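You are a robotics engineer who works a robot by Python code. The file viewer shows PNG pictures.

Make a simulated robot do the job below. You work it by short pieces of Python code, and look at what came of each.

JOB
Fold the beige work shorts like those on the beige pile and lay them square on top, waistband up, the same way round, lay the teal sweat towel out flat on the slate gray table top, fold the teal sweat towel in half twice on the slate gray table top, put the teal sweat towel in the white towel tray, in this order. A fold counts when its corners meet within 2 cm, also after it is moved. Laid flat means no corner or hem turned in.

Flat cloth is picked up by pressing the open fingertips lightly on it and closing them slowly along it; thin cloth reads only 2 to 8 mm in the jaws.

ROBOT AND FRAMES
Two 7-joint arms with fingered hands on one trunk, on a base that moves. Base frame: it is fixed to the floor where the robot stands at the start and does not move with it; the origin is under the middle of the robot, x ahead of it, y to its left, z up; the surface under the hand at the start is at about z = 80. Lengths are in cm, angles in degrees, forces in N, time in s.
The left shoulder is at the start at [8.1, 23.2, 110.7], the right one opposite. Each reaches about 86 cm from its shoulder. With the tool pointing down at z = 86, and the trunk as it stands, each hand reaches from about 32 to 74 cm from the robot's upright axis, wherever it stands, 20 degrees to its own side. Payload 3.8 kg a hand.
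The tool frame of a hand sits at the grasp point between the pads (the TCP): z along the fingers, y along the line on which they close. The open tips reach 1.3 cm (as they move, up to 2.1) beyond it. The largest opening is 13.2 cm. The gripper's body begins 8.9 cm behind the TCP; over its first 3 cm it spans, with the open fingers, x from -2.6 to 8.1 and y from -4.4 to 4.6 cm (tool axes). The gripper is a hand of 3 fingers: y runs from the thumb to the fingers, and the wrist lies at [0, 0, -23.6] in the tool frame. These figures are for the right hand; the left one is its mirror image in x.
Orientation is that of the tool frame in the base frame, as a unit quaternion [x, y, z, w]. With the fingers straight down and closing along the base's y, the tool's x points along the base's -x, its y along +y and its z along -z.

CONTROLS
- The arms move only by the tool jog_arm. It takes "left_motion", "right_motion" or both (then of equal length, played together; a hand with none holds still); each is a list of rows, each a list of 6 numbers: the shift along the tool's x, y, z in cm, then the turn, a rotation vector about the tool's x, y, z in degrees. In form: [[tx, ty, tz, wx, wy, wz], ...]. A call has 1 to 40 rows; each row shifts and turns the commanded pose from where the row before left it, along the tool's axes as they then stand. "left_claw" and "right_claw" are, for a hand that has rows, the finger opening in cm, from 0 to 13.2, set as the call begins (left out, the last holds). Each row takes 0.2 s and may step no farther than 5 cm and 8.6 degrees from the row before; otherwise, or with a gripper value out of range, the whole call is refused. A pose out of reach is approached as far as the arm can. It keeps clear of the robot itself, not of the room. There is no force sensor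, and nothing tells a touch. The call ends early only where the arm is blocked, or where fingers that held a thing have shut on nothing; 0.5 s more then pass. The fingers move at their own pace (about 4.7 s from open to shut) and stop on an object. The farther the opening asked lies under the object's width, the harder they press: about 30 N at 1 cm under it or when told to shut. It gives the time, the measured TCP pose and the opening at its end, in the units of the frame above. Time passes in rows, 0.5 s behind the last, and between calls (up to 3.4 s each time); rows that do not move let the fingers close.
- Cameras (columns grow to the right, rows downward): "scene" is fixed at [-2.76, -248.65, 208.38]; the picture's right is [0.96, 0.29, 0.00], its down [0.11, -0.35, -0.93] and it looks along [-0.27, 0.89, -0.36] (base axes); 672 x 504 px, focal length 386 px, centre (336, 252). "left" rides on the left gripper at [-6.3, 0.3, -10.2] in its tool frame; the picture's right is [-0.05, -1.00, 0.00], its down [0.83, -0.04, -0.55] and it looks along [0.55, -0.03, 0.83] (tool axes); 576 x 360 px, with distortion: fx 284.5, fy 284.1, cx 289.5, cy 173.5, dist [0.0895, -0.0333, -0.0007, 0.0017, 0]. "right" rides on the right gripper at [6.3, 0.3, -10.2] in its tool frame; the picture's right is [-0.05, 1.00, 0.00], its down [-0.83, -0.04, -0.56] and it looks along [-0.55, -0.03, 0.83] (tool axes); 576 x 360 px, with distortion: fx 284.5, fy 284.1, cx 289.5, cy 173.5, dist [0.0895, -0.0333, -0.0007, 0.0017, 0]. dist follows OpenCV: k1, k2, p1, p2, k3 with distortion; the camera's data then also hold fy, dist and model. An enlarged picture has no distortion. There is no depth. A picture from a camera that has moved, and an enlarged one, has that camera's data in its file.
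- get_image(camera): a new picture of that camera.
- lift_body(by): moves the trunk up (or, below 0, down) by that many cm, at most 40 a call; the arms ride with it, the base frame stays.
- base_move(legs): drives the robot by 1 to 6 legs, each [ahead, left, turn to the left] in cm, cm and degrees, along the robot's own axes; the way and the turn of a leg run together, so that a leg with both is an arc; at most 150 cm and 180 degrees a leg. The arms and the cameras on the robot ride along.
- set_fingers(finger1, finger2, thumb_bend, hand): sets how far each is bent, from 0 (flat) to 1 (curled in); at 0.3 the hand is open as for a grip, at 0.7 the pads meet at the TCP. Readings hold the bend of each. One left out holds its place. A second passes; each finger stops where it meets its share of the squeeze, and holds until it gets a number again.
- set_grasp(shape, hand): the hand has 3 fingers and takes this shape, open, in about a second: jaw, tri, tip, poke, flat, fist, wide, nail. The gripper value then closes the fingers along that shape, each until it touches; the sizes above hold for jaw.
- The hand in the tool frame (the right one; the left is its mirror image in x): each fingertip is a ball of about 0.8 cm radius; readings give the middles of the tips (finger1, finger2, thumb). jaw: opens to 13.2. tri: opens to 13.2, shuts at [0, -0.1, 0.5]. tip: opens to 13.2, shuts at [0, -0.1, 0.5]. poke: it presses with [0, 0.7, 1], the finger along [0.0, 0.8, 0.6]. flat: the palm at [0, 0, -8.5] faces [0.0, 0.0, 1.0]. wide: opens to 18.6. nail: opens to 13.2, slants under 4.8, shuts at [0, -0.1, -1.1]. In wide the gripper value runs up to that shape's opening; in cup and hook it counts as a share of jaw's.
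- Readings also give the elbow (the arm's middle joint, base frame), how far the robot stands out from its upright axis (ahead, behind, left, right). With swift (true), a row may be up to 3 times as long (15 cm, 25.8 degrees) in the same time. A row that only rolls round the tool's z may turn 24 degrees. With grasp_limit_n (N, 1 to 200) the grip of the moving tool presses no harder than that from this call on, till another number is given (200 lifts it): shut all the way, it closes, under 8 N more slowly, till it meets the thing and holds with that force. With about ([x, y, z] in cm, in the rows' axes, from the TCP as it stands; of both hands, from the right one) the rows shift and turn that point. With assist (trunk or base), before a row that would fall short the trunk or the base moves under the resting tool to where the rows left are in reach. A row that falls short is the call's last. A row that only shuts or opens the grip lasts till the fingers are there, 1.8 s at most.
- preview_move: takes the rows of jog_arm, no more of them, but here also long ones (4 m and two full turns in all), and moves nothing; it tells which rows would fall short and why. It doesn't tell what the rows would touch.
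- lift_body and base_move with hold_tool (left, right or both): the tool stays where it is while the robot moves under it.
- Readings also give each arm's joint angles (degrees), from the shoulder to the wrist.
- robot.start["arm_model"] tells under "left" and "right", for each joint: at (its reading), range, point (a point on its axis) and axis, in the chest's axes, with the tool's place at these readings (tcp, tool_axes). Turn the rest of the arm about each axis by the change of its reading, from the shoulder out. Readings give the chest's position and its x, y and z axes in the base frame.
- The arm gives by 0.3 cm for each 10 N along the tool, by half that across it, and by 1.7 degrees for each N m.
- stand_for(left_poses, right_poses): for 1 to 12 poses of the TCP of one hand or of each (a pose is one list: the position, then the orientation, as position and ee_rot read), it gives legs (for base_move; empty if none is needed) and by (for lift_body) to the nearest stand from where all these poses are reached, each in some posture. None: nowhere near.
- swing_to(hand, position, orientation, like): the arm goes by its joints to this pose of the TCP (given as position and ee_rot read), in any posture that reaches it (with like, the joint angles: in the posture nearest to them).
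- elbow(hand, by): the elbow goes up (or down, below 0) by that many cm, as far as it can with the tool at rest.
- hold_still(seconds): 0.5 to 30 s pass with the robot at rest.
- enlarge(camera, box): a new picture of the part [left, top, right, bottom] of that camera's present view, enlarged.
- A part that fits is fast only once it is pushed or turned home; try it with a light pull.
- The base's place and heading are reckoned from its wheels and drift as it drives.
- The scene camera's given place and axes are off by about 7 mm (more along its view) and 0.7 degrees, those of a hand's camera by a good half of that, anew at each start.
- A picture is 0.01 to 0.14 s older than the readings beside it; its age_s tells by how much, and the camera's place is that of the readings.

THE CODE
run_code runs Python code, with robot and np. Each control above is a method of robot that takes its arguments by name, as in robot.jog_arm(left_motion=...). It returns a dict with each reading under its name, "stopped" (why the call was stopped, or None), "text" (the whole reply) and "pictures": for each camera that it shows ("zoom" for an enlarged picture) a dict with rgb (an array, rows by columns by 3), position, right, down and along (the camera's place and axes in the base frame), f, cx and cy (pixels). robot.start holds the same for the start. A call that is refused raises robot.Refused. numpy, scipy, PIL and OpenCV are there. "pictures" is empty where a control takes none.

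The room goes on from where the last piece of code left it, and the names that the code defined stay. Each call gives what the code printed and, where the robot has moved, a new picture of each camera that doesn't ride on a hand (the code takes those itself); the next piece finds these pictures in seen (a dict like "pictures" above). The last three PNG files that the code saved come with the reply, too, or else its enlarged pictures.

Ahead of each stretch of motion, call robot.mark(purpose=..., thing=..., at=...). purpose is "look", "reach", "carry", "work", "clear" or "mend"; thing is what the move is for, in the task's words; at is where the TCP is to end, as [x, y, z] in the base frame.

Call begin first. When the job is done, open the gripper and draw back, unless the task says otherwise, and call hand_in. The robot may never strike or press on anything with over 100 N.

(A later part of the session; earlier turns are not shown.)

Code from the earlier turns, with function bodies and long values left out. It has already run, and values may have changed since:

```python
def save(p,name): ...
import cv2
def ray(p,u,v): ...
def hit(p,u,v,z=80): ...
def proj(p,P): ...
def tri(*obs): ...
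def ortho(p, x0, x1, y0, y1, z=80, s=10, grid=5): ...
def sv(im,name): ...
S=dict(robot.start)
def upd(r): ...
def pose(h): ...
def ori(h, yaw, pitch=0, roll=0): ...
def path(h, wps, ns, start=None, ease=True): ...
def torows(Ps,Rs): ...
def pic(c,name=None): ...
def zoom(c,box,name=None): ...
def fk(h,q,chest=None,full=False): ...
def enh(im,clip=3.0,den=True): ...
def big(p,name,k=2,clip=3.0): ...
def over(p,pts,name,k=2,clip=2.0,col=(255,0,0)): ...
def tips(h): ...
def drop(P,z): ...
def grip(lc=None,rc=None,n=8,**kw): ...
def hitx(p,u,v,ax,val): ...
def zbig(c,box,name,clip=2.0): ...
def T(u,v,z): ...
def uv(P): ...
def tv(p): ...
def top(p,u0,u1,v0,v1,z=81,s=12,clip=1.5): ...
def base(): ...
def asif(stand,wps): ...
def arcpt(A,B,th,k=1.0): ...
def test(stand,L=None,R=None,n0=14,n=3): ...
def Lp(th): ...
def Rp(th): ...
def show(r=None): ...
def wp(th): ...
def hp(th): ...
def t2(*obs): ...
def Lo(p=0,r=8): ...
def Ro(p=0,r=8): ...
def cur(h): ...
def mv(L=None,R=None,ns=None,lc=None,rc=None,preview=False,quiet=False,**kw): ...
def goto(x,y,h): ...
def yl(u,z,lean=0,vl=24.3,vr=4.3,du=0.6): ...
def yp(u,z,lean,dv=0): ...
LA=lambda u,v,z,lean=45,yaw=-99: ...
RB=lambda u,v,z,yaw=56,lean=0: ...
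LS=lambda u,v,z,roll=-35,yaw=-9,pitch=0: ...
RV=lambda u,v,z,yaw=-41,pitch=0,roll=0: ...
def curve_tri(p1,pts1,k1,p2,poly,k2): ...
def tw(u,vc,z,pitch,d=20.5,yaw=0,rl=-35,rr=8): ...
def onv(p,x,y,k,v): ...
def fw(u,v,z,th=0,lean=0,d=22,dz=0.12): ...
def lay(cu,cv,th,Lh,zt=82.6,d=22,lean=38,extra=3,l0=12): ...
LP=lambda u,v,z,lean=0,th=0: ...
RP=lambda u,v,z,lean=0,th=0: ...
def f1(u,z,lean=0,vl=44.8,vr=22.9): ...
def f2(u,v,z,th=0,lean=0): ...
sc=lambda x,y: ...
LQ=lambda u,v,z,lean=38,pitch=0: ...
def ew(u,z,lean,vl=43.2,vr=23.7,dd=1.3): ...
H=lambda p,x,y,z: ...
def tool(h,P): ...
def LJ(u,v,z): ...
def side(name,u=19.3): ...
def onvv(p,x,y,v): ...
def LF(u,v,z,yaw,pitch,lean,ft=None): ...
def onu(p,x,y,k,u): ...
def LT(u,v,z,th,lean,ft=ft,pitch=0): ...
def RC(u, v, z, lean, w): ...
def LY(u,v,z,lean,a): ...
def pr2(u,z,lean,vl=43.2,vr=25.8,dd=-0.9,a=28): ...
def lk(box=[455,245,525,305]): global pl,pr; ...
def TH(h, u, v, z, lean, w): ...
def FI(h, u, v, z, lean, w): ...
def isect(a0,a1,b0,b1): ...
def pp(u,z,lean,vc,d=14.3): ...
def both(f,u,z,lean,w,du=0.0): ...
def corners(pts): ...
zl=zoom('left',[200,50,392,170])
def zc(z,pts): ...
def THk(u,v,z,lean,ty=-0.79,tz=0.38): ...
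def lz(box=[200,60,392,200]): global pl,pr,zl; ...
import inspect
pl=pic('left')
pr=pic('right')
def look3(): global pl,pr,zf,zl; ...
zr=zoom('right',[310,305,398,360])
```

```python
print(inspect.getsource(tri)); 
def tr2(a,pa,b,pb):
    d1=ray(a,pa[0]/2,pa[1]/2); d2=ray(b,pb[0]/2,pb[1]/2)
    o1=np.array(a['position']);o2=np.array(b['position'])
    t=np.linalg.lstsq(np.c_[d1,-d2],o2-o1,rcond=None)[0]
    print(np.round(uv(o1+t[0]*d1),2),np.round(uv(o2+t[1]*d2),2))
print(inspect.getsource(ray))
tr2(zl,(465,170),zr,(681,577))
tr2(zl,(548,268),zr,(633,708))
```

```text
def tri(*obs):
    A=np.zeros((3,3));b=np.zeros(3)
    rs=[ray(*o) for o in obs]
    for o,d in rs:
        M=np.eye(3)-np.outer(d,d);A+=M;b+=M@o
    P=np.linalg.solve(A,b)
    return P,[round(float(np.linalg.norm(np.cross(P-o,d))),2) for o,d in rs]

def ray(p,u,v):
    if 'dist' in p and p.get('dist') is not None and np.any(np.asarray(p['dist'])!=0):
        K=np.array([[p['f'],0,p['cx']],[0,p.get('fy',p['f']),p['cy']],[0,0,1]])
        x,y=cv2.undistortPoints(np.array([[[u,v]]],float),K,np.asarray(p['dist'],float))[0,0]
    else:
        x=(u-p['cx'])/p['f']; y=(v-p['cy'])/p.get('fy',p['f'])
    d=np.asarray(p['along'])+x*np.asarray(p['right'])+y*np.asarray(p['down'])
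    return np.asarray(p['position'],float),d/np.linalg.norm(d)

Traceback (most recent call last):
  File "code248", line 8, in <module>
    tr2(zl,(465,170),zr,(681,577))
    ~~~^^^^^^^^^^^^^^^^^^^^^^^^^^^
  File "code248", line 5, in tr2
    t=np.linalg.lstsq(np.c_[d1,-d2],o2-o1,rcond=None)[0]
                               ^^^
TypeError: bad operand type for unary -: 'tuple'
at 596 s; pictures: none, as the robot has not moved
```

```python
def tr2(a,pa,b,pb):
    o1,d1=ray(a,pa[0]/2,pa[1]/2); o2,d2=ray(b,pb[0]/2,pb[1]/2)
    t=np.linalg.lstsq(np.c_[d1,-d2],o2-o1,rcond=None)[0]
    print(np.round(uv(o1+t[0]*d1),2),np.round(uv(o2+t[1]*d2),2))
tr2(zl,(465,170),zr,(681,577))
tr2(zl,(548,268),zr,(633,708))
print([np.round(uv(p),2) for p in tips('left')])
```

```text
[ 61.35 -13.03  83.05] [ 61.01 -13.11  83.01]
[ 61.82 -13.48  84.02] [ 61.51 -13.54  83.97]
[array([ 60.1 , -14.29,  83.67]), array([ 60.28, -16.73,  83.53]), array([ 64.29, -15.52,  84.57])]
at 596 s; pictures: none, as the robot has not moved
```

```python
pL,RL=cur('left'); tp=np.mean([uv(p) for p in tips('left')[:2]],axis=0); print(tp)
def LT2(u,v,z): return (pL+T(u,v,z)-T(*tp),RL)
robot.mark(purpose='mend',thing='teal sweat towel',at=list(map(float,LT2(62.3,-15.3,83.2)[0])))
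mv(L=[LT2(60.5,-15.45,85.5),LT2(62.7,-15.3,85.6),LT2(62.6,-15.3,84.2),LT2(62.3,-15.3,83.2)],ns=[2,2,2,3])
print([np.round(uv(p),2) for p in tips('left')])
look3()
zr=zoom('right',[300,290,396,360]); sv(cv2.resize(enh(zr['rgb'],3,False),None,fx=2,fy=2,interpolation=cv2.INTER_CUBIC),'r.png')
```

```text
[ 60.19 -15.51  83.6 ]
left uvz [ 63.87 -15.39  84.1 ] y [-0.97  0.   -0.22] z [ 0.22 -0.   -0.97] w 2.94 j [114.8, 36.6, -86.3, 68.6, -93.1, 73.7, 58.2]
right uvz [ 65.92 -32.61  85.03] y [-1.    0.   -0.02] z [ 0.02 -0.   -1.  ] w 8.54 j [120.9, 37.3, -103.4, 49.2, 114.5, -76.1, -146.4]
t 597.8 stopped None base [-4.13, -19.08, -8.8]
[array([ 62.33, -14.19,  83.22]), array([ 62.35, -16.56,  83.14]), array([ 66.36, -15.36,  84.19])]
at 598 s; pictures: scene, l.png, s.png, r.png
```

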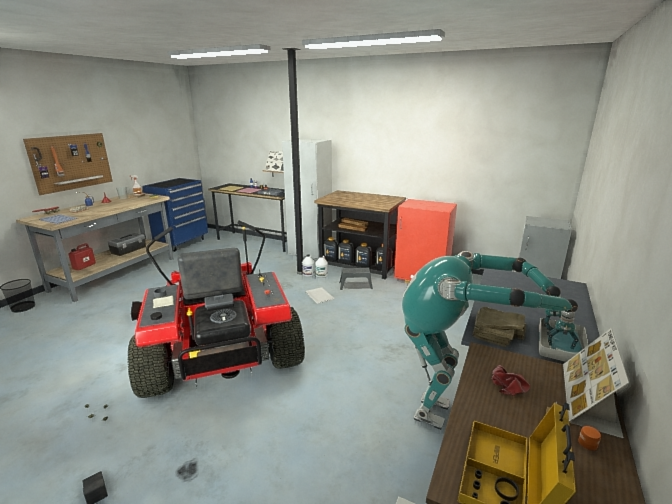

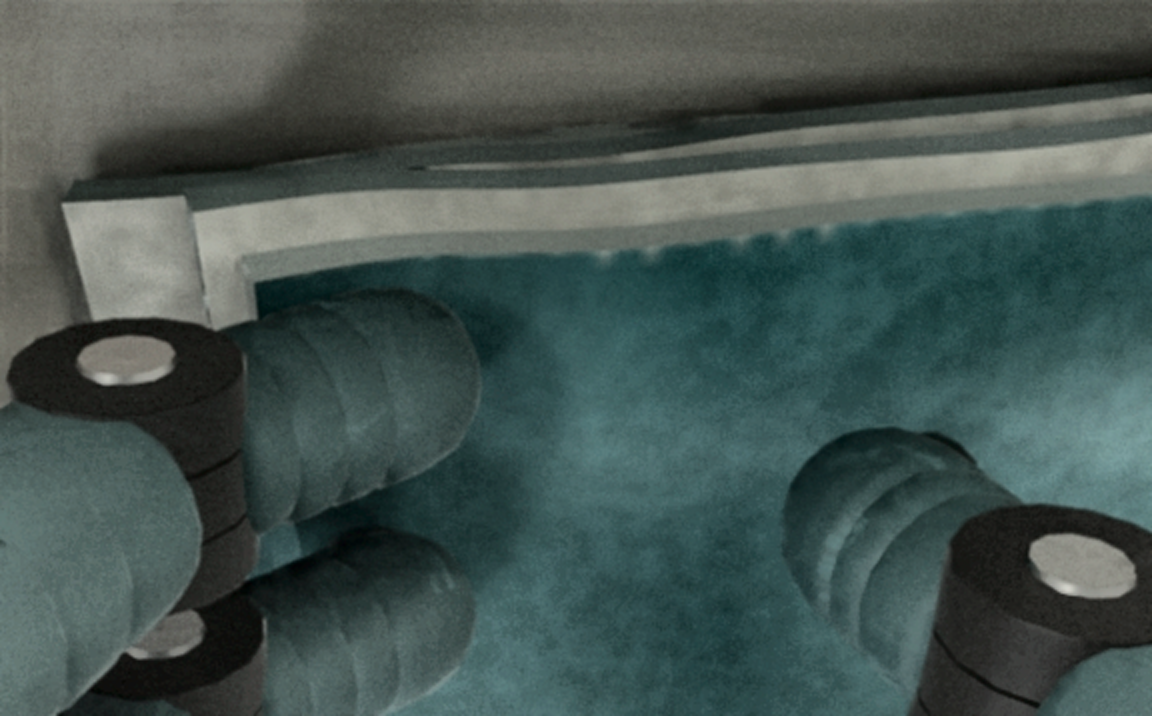

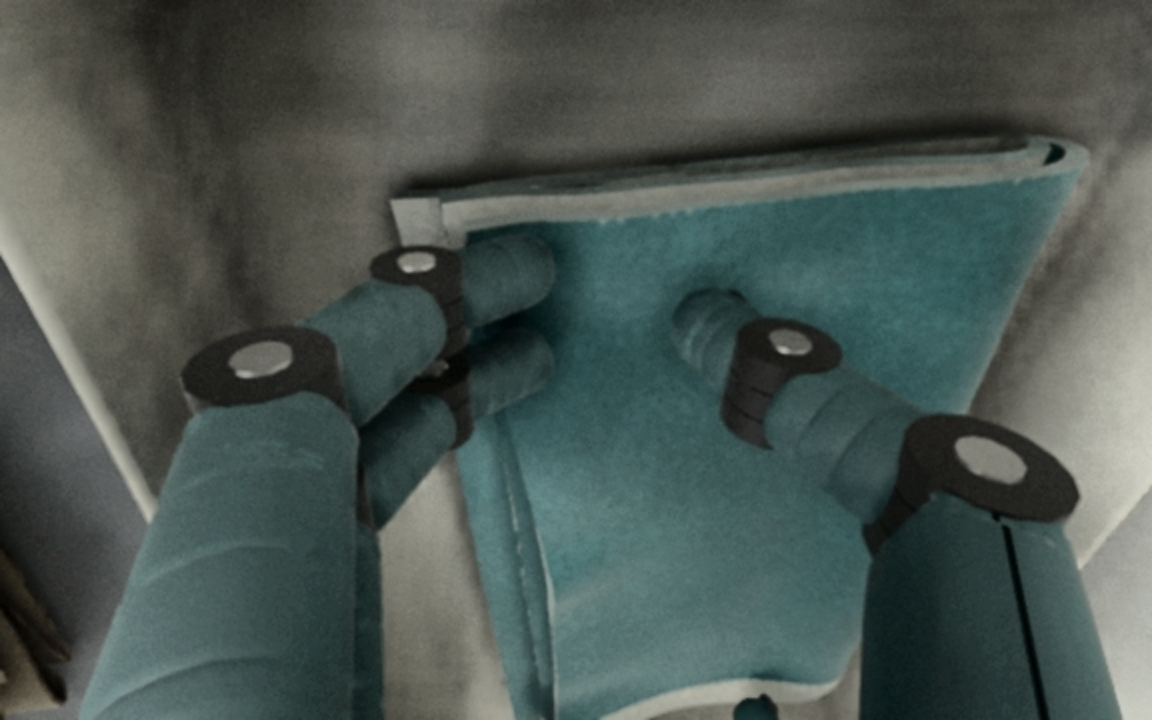

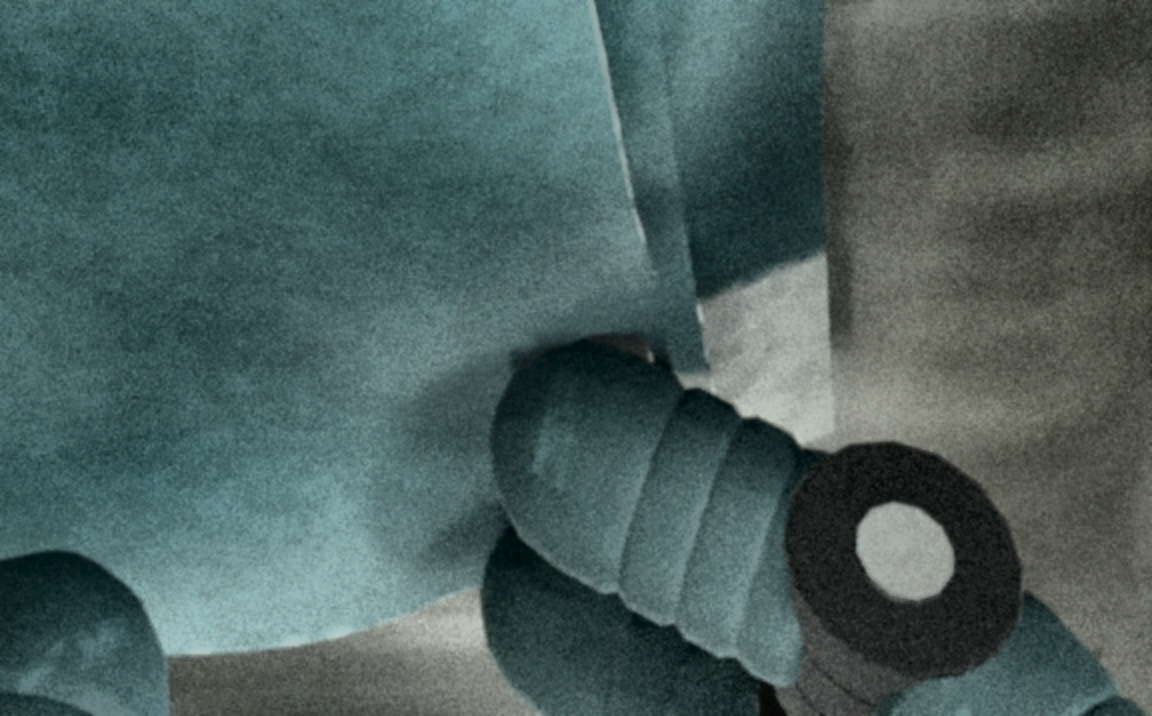

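```python
print('L2',H(zl,63,203,81.7),'L3',H(zl,193,212,82.2),'L4',H(zl,255,283,82.75))
mv(L=[LT2(62.25,-15.3,82.9)],ns=[1],quiet=True)
upd(robot.hold_still(seconds=6))
robot.mark(purpose='clear',thing='teal sweat towel',at=list(map(float,LT2(60.4,-15.3,86.6)[0])))
mv(L=[LT2(62.25,-15.3,85.3),LT2(60.4,-15.3,86.8)],ns=[3,2])
look3()
zr=zoom('right',[300,290,396,360]); sv(cv2.resize(enh(zr['rgb'],3,False),None,fx=2,fy=2,interpolation=cv2.INTER_CUBIC),'r.png')
```

```text
L2 [ 60.31 -13.38  81.7 ] L3 [ 61.33 -13.3   82.2 ] L4 [ 61.76 -13.7   82.75]
left uvz [ 61.89 -15.36  87.64] y [-0.97  0.   -0.22] z [ 0.22  0.   -0.97] w 2.94 j [118.5, 40.1, -86.7, 75.4, -90.8, 76.0, 61.7]
right uvz [ 65.9  -32.6   85.02] y [-1.    0.   -0.02] z [ 0.02 -0.   -1.  ] w 8.54 j [120.7, 37.1, -103.4, 49.1, 114.5, -76.0, -146.5]
t 605.7 stopped None base [-4.13, -19.08, -8.8]
at 606 s; pictures: scene, l.png, s.png, r.png
```

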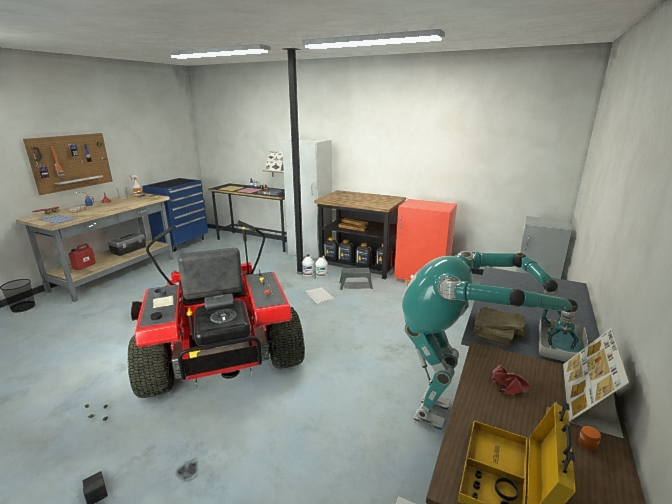

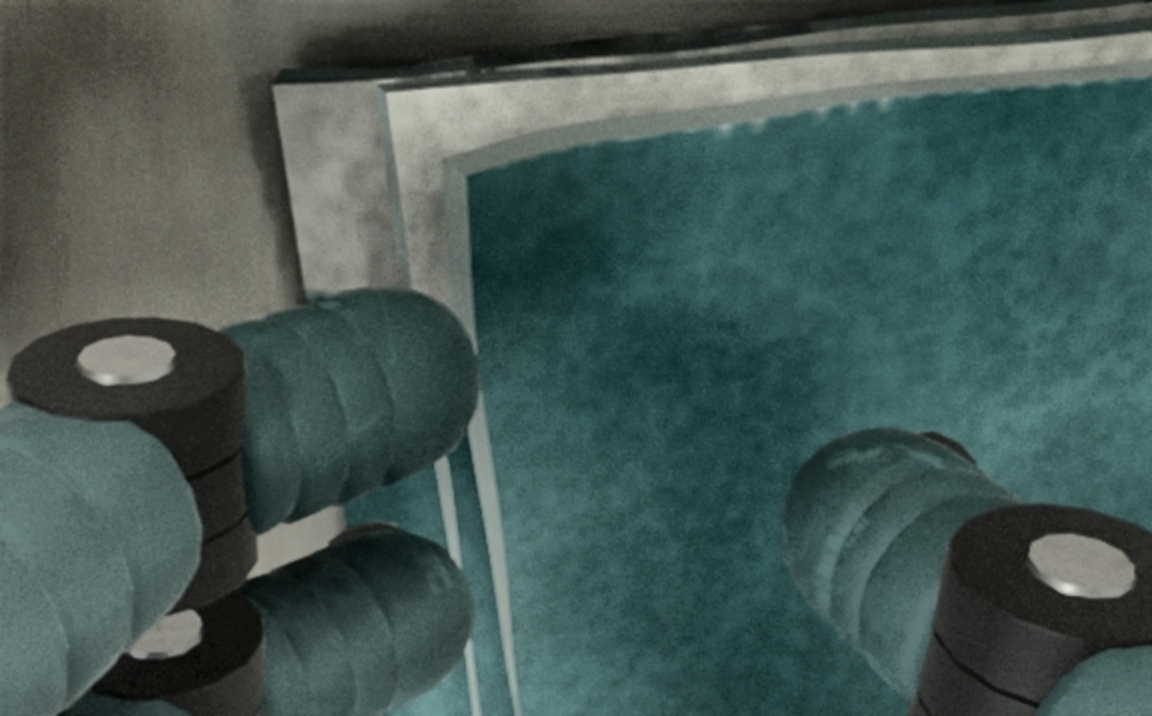

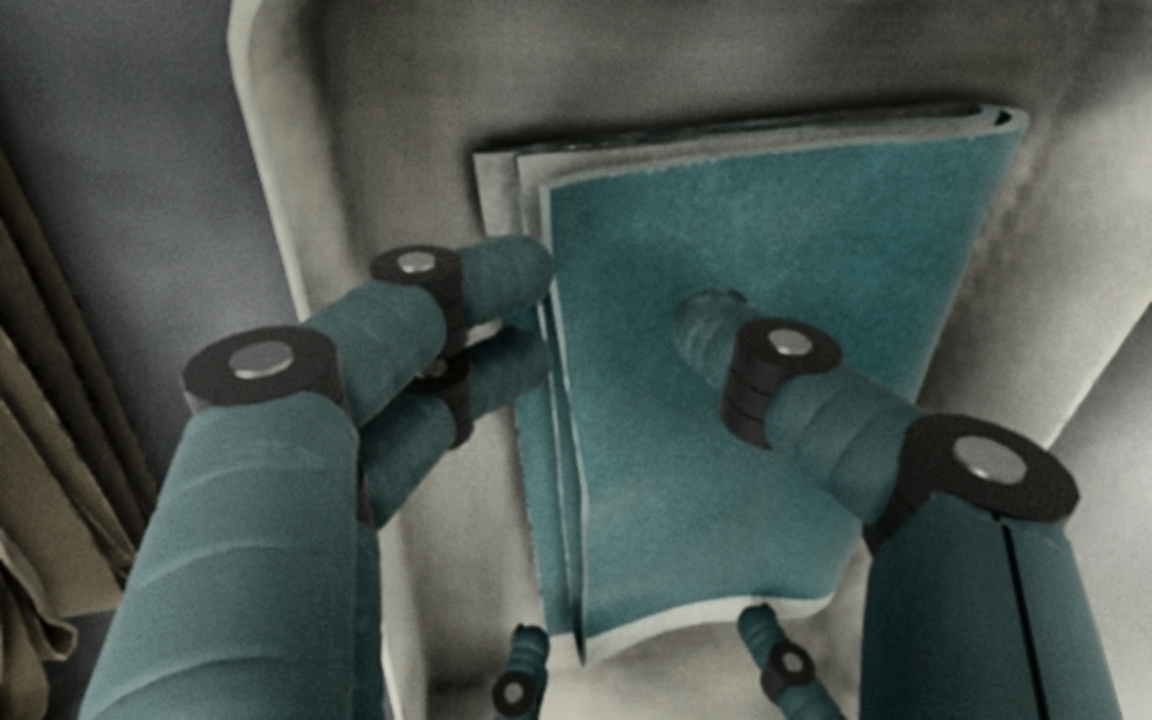

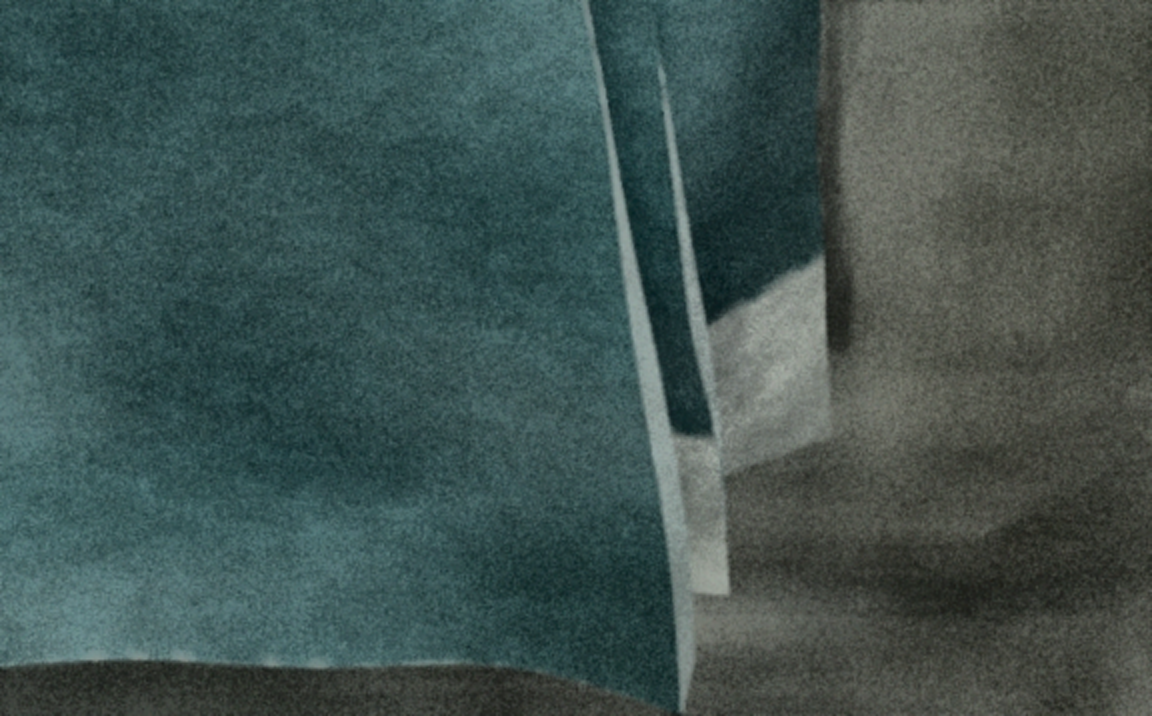

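```python
print('L2');tr2(zl,(274,86),zr,(831,436))
print('L3');tr2(zl,(387,92),zr,(729,594))
print('L4 low');tr2(zl,(445,158),zr,(695,668))
print('L4 top');tr2(zl,(467,176),zr,(683,712))
z3=zoom('left',[228,62,292,102]); sv(cv2.resize(enh(z3['rgb'],3,False),None,fx=2,fy=2,interpolation=cv2.INTER_CUBIC),'l.png')
print('right lower',H(pr,745,47,81.7)); over(pr,[],'r.png')
```

```text
L2
[ 60.29 -13.4   81.85] [ 59.9  -13.49  81.85]
L3
[ 61.3  -13.16  83.  ] [ 60.92 -13.24  82.97]
L4 low
[ 61.75 -13.57  83.75] [ 61.35 -13.65  83.71]
L4 top
[ 61.9  -13.63  84.09] [ 61.51 -13.71  84.05]
right lower [ 62.33 -37.29  81.7 ]
at 606 s; pictures: l.png, r.png
```

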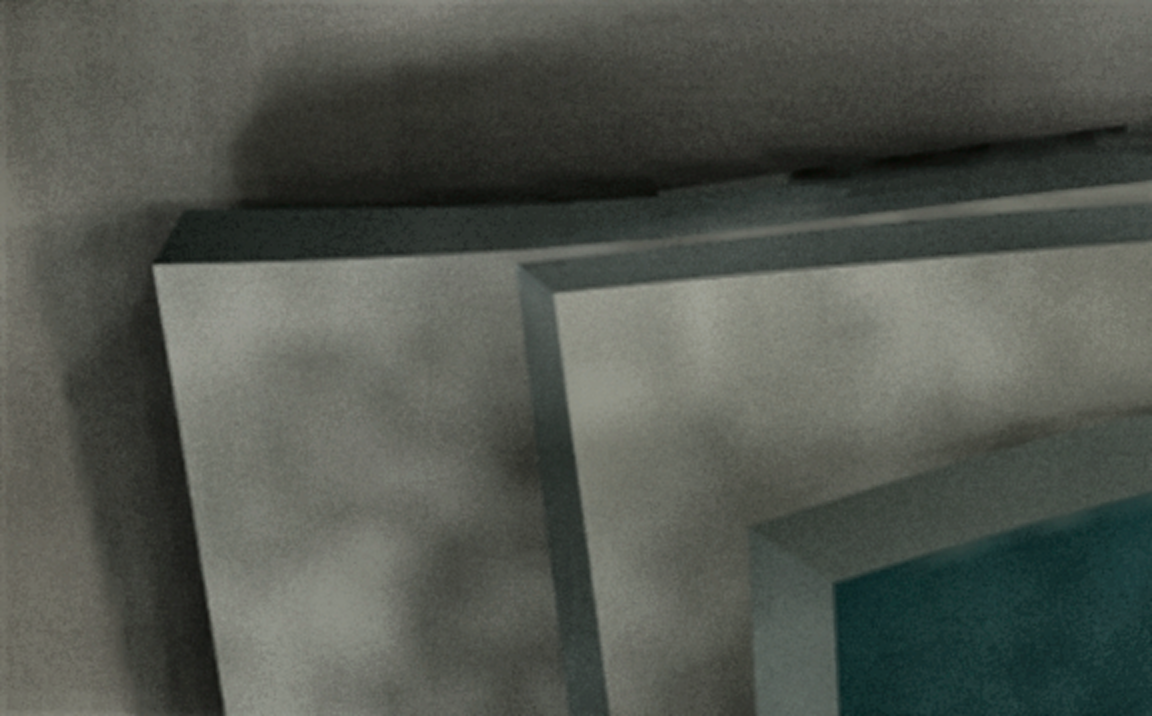

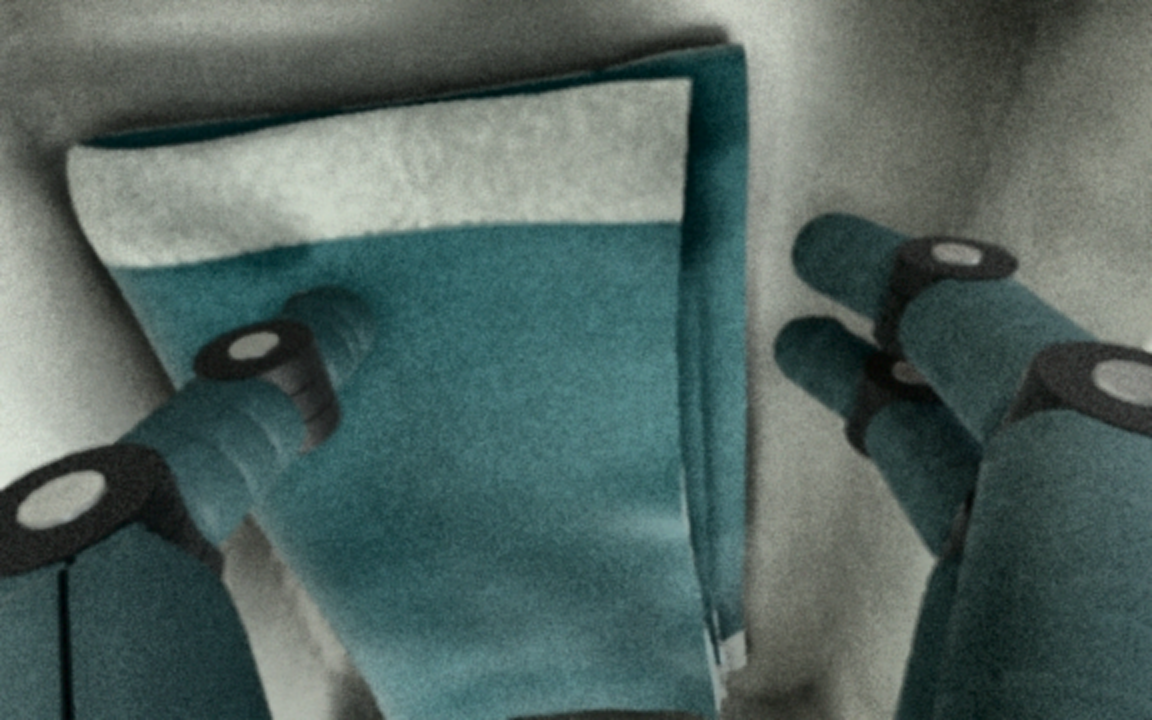

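```python
Rk=ori('left',-99+4,0,0)
robot.mark(purpose='mend',thing='teal sweat towel',at=list(map(float,T(66.2,-15.1,83.9))))
mv(L=[(T(66.4,-15.1,87.6),Rk),(T(66.35,-15.1,86.3),Rk)],ns=[6,2],lc=6.3)
print(S['left_bend'], S['left_fingertips']); print([np.round(uv(p),2) for p in tips('left')])
lk([535,315,595,360])
```

```text
left uvz [ 66.31 -15.12  86.23] y [-1.   -0.06 -0.  ] z [ 0. -0. -1.] w 6.21 j [117.3, 20.4, -83.9, 27.8, -80.8, 87.1, 35.7]
right uvz [ 65.91 -32.6   85.03] y [-1.    0.   -0.02] z [ 0.02 -0.   -1.  ] w 8.54 j [120.7, 37.2, -103.4, 49.1, 114.5, -76.0, -146.5]
t 607.8 stopped None base [-4.13, -19.08, -8.8]
[0.51, 0.51, 0.51] [[-1.18, 3.92, 0.52], [1.23, 3.9, 0.52], [0.06, -4.11, 0.43]]
[array([ 62.33, -14.2 ,  85.69]), array([ 62.5, -16.6,  85.7]), array([ 70.42, -14.92,  85.82])]
at 608 s; pictures: scene, l.png, r.png, s.png
```

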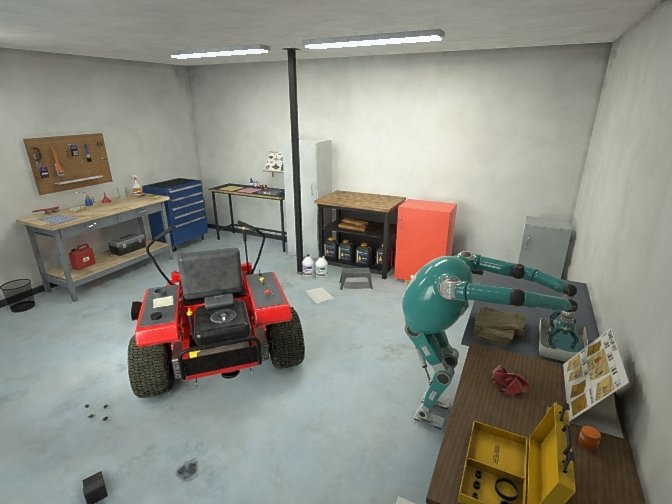

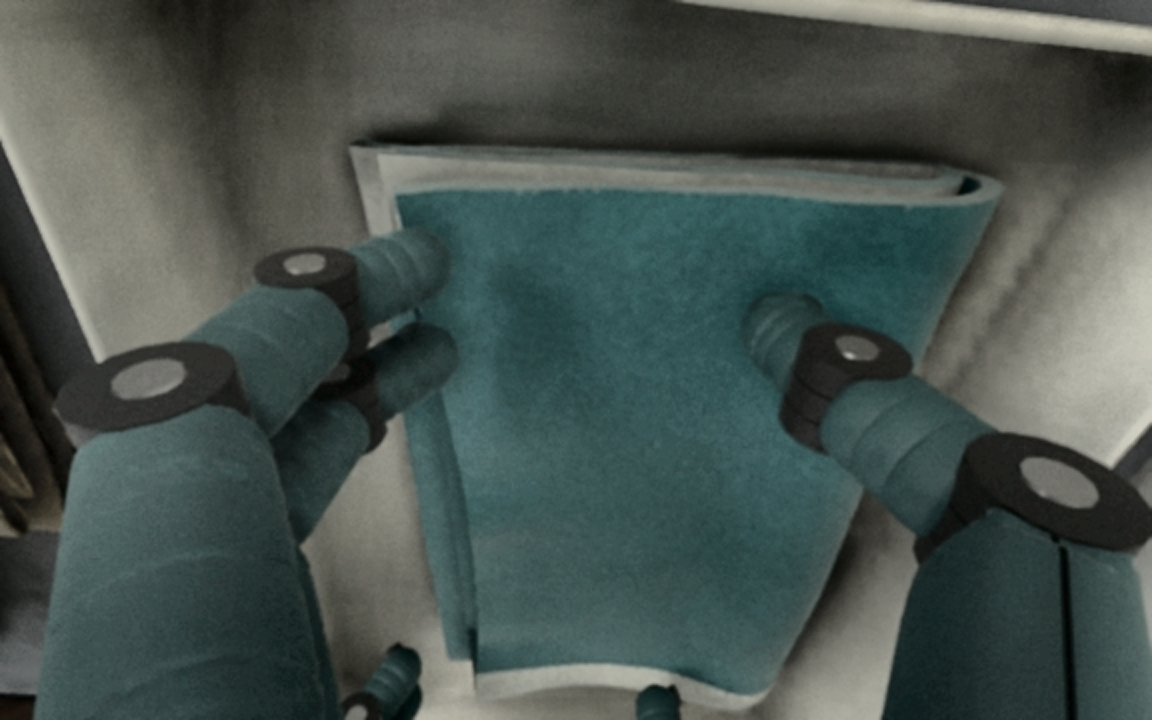

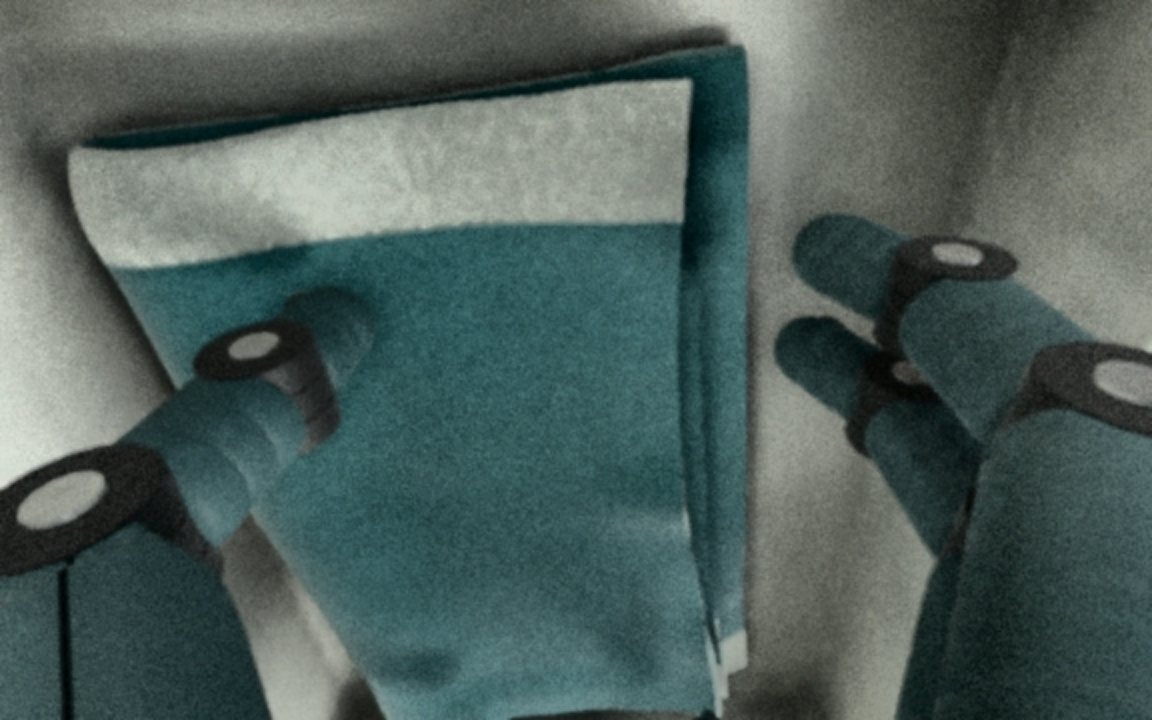

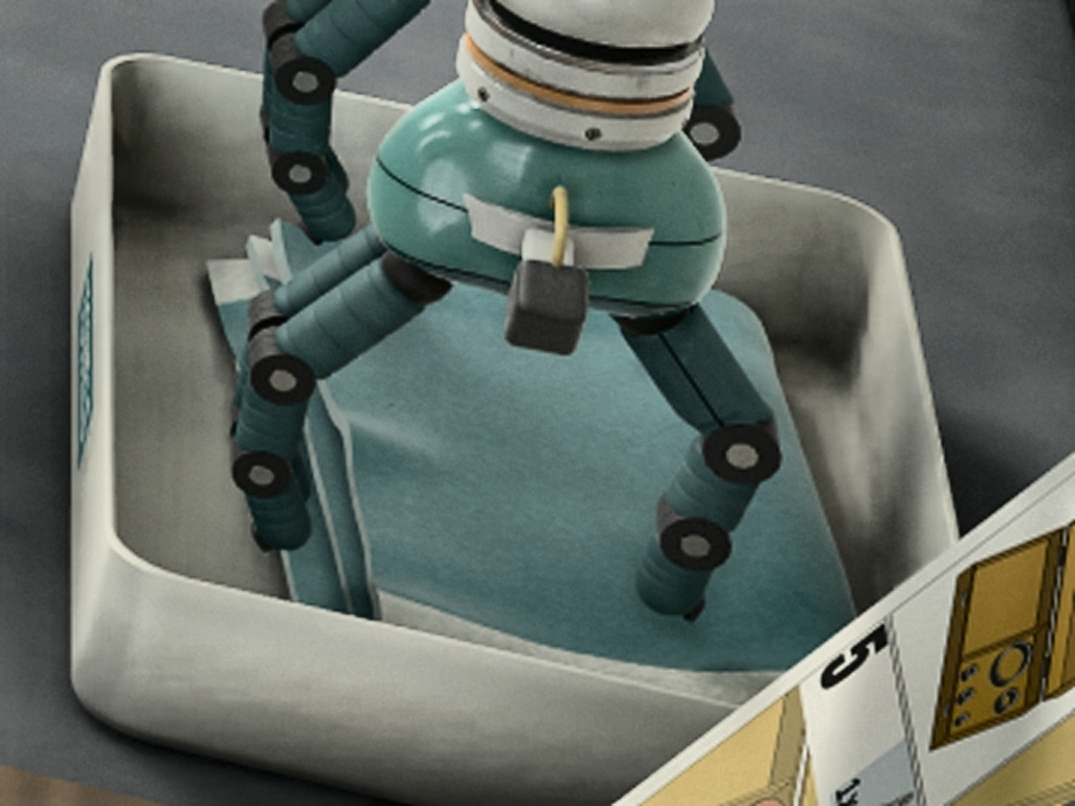

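```python
mv(L=[(T(66.3,-15.1,84.6),Rk),(T(66.2,-15.1,83.65),Rk)],ns=[2,3])
print(S['left_bend'], S['left_fingertips']); print([np.round(uv(p),2) for p in tips('left')])
def look4():
    global pl,zl,zr
    pl=pic('left'); over(pl,[],'s.png')
    zl=zoom('left',[150,60,342,180]); sv(cv2.resize(enh(zl['rgb'],3,False),None,fx=2,fy=2,interpolation=cv2.INTER_CUBIC),'l.png')
    zr=zoom('right',[260,270,404,360]); sv(cv2.resize(enh(zr['rgb'],3,False),None,fx=2,fy=2,interpolation=cv2.INTER_CUBIC),'r.png')
look4()
```

```text
left uvz [ 66.23 -15.1   83.64] y [-1.   -0.07 -0.01] z [ 0.01 -0.   -1.  ] w 6.24 j [115.0, 20.2, -84.3, 28.6, -81.4, 84.7, 36.2]
right uvz [ 65.91 -32.61  85.03] y [-1.    0.   -0.02] z [ 0.02 -0.   -1.  ] w 8.54 j [120.7, 37.1, -103.4, 49.1, 114.5, -76.0, -146.5]
t 609.2 stopped None base [-4.13, -19.08, -8.8]
[0.51, 0.51, 0.51] [[-1.18, 3.92, 0.52], [1.23, 3.9, 0.52], [0.06, -4.11, 0.43]]
[array([ 62.24, -14.18,  83.09]), array([ 62.42, -16.59,  83.1 ]), array([ 70.34, -14.88,  83.24])]
at 609 s; pictures: scene, s.png, l.png, r.png
```

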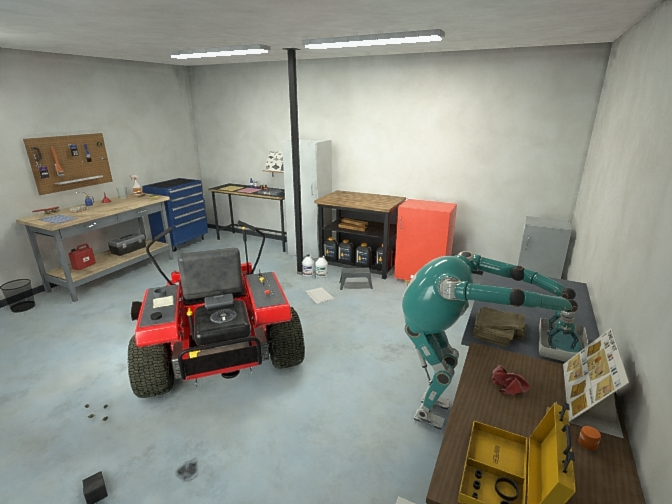

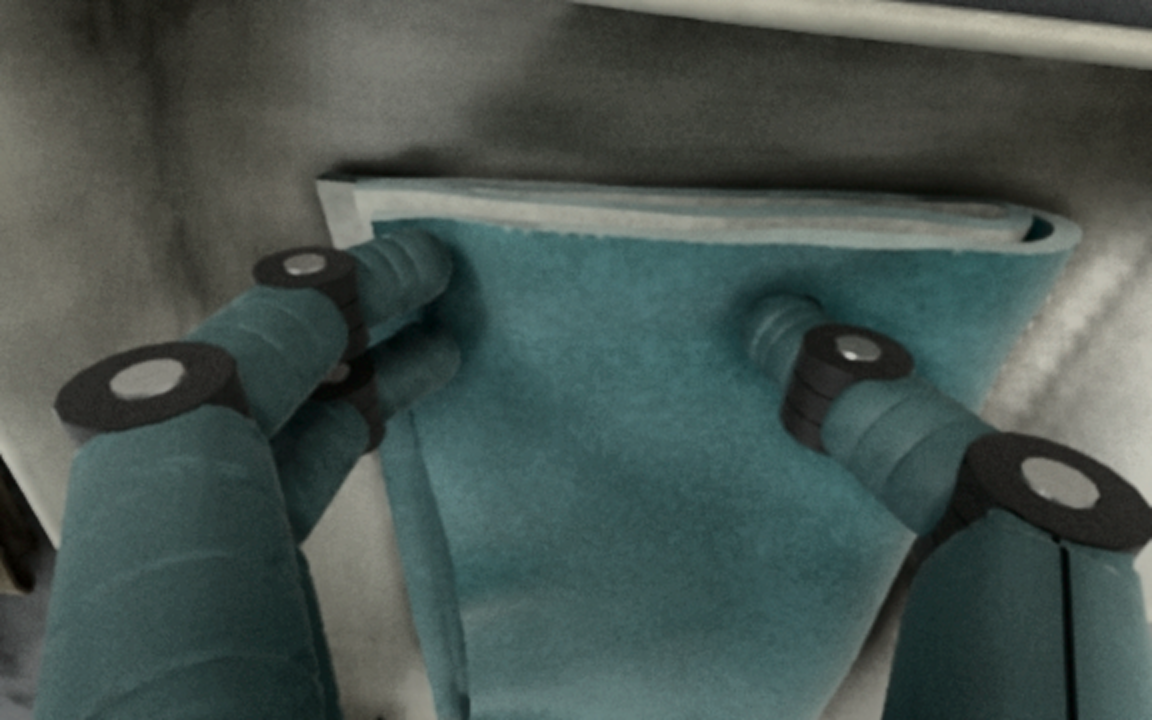

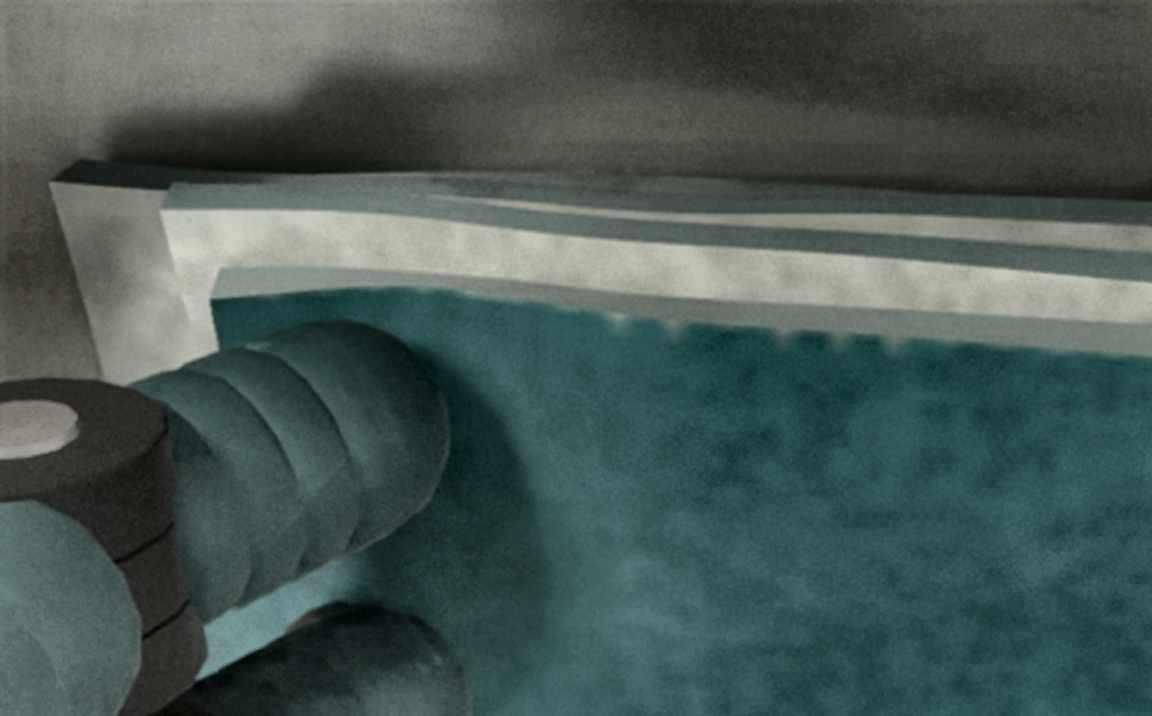

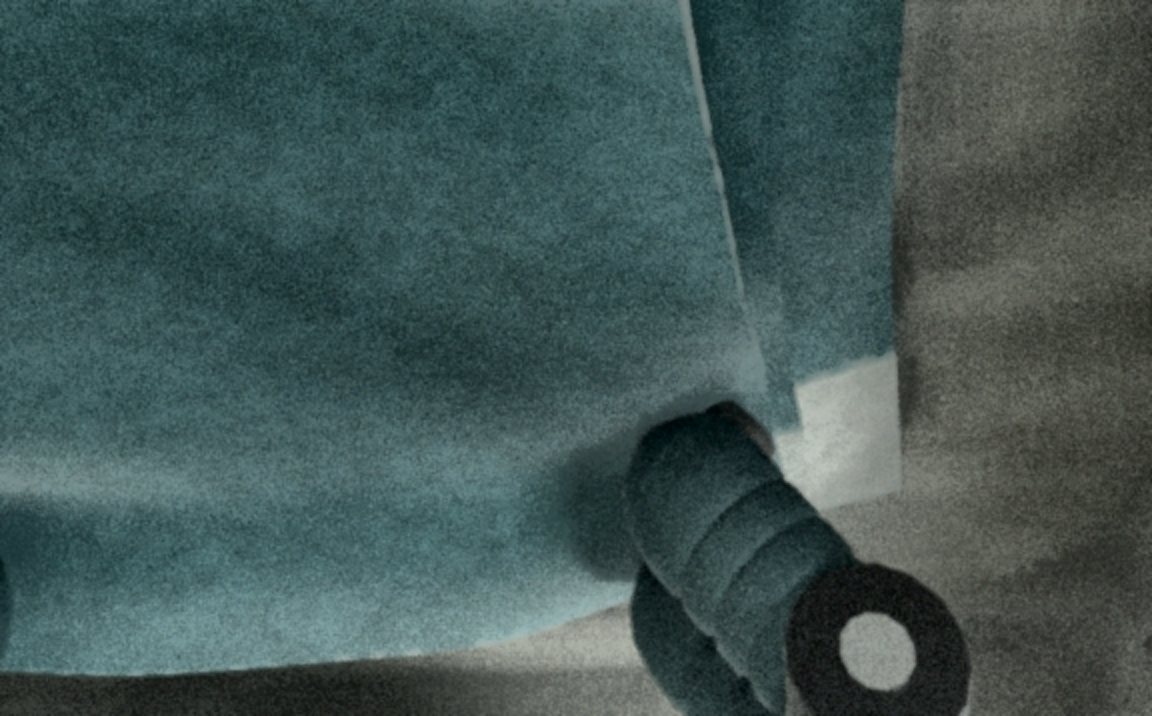

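```python
mv(L=[(T(66.2,-15.1,83.35),Rk)],ns=[1],quiet=True)
print(S['left_bend'], S['left_fingertips'])
upd(robot.set_fingers(finger1=0.585,finger2=0.585,hand='left'))
print(S['left_bend'], S['left_fingertips']); print([np.round(uv(p),2) for p in tips('left')])
look4()
```

```text
[0.51, 0.51, 0.51] [[-1.18, 3.92, 0.52], [1.23, 3.9, 0.52], [0.06, -4.11, 0.43]]
[0.57, 0.57, 0.51] [[-1.25, 2.92, 0.51], [1.19, 2.86, 0.48], [0.06, -4.11, 0.43]]
[array([ 63.19, -14.06,  82.92]), array([ 63.41, -16.49,  82.96]), array([ 70.29, -14.9 ,  83.04])]
at 611 s; pictures: scene, s.png, l.png, r.png
```

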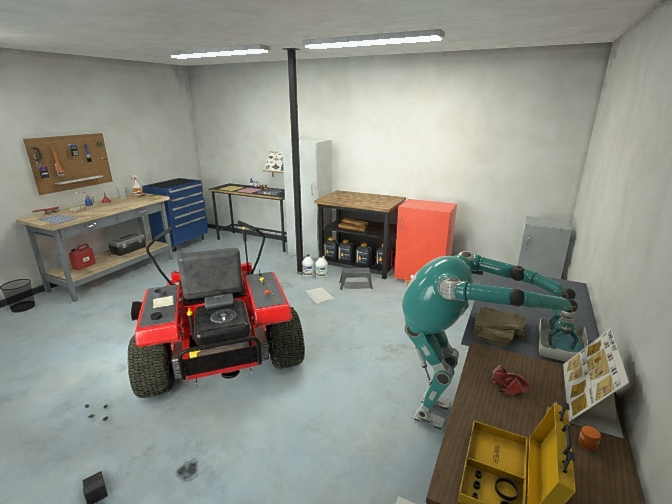

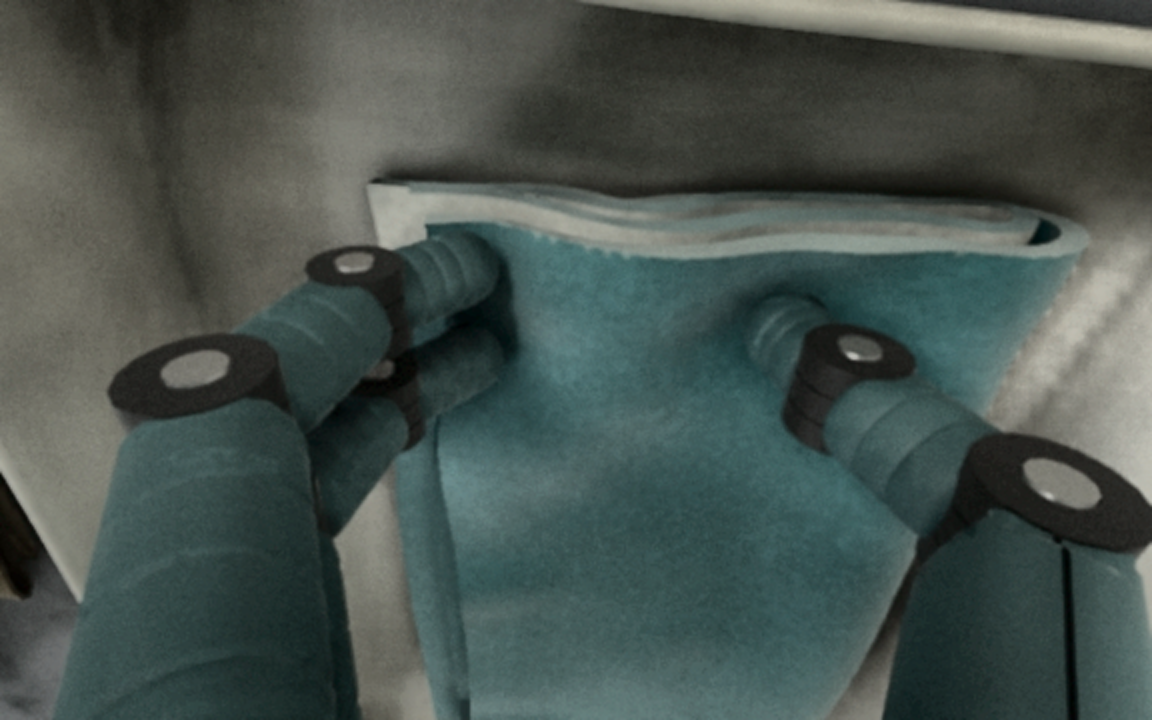

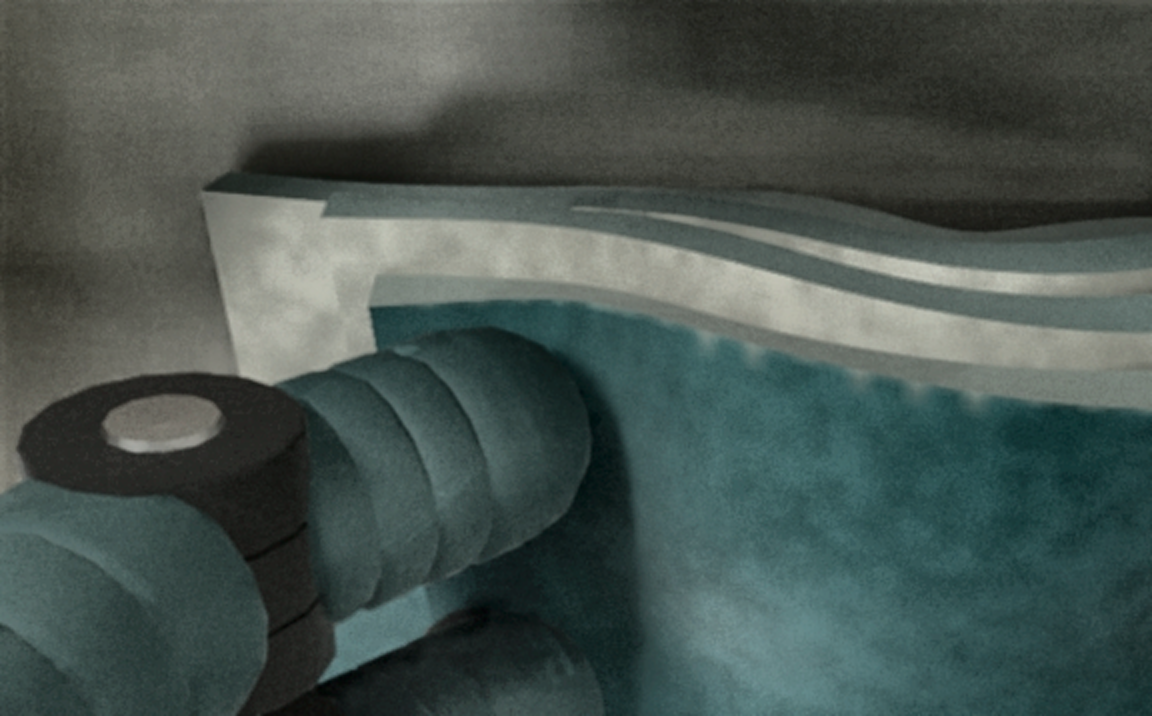

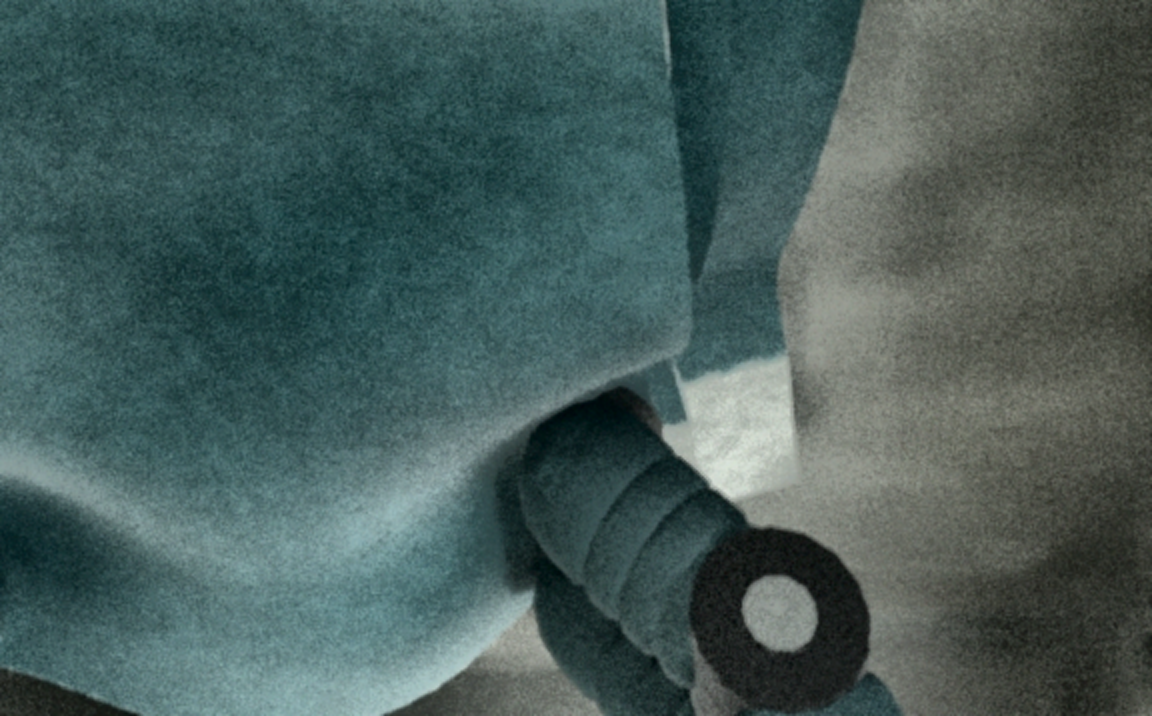

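```python
upd(robot.set_fingers(finger1=0.505,finger2=0.505,hand='left'))
print(S['left_bend'], S['left_fingertips']); print([np.round(uv(p),2) for p in tips('left')])
look4()
```

```text
[0.51, 0.51, 0.51] [[-1.19, 3.91, 0.45], [1.21, 3.95, 0.51], [0.06, -4.11, 0.43]]
[array([ 62.26, -14.16,  82.98]), array([ 62.38, -16.56,  82.93]), array([ 70.34, -14.87,  83.05])]
at 612 s; pictures: scene, s.png, l.png, r.png
```

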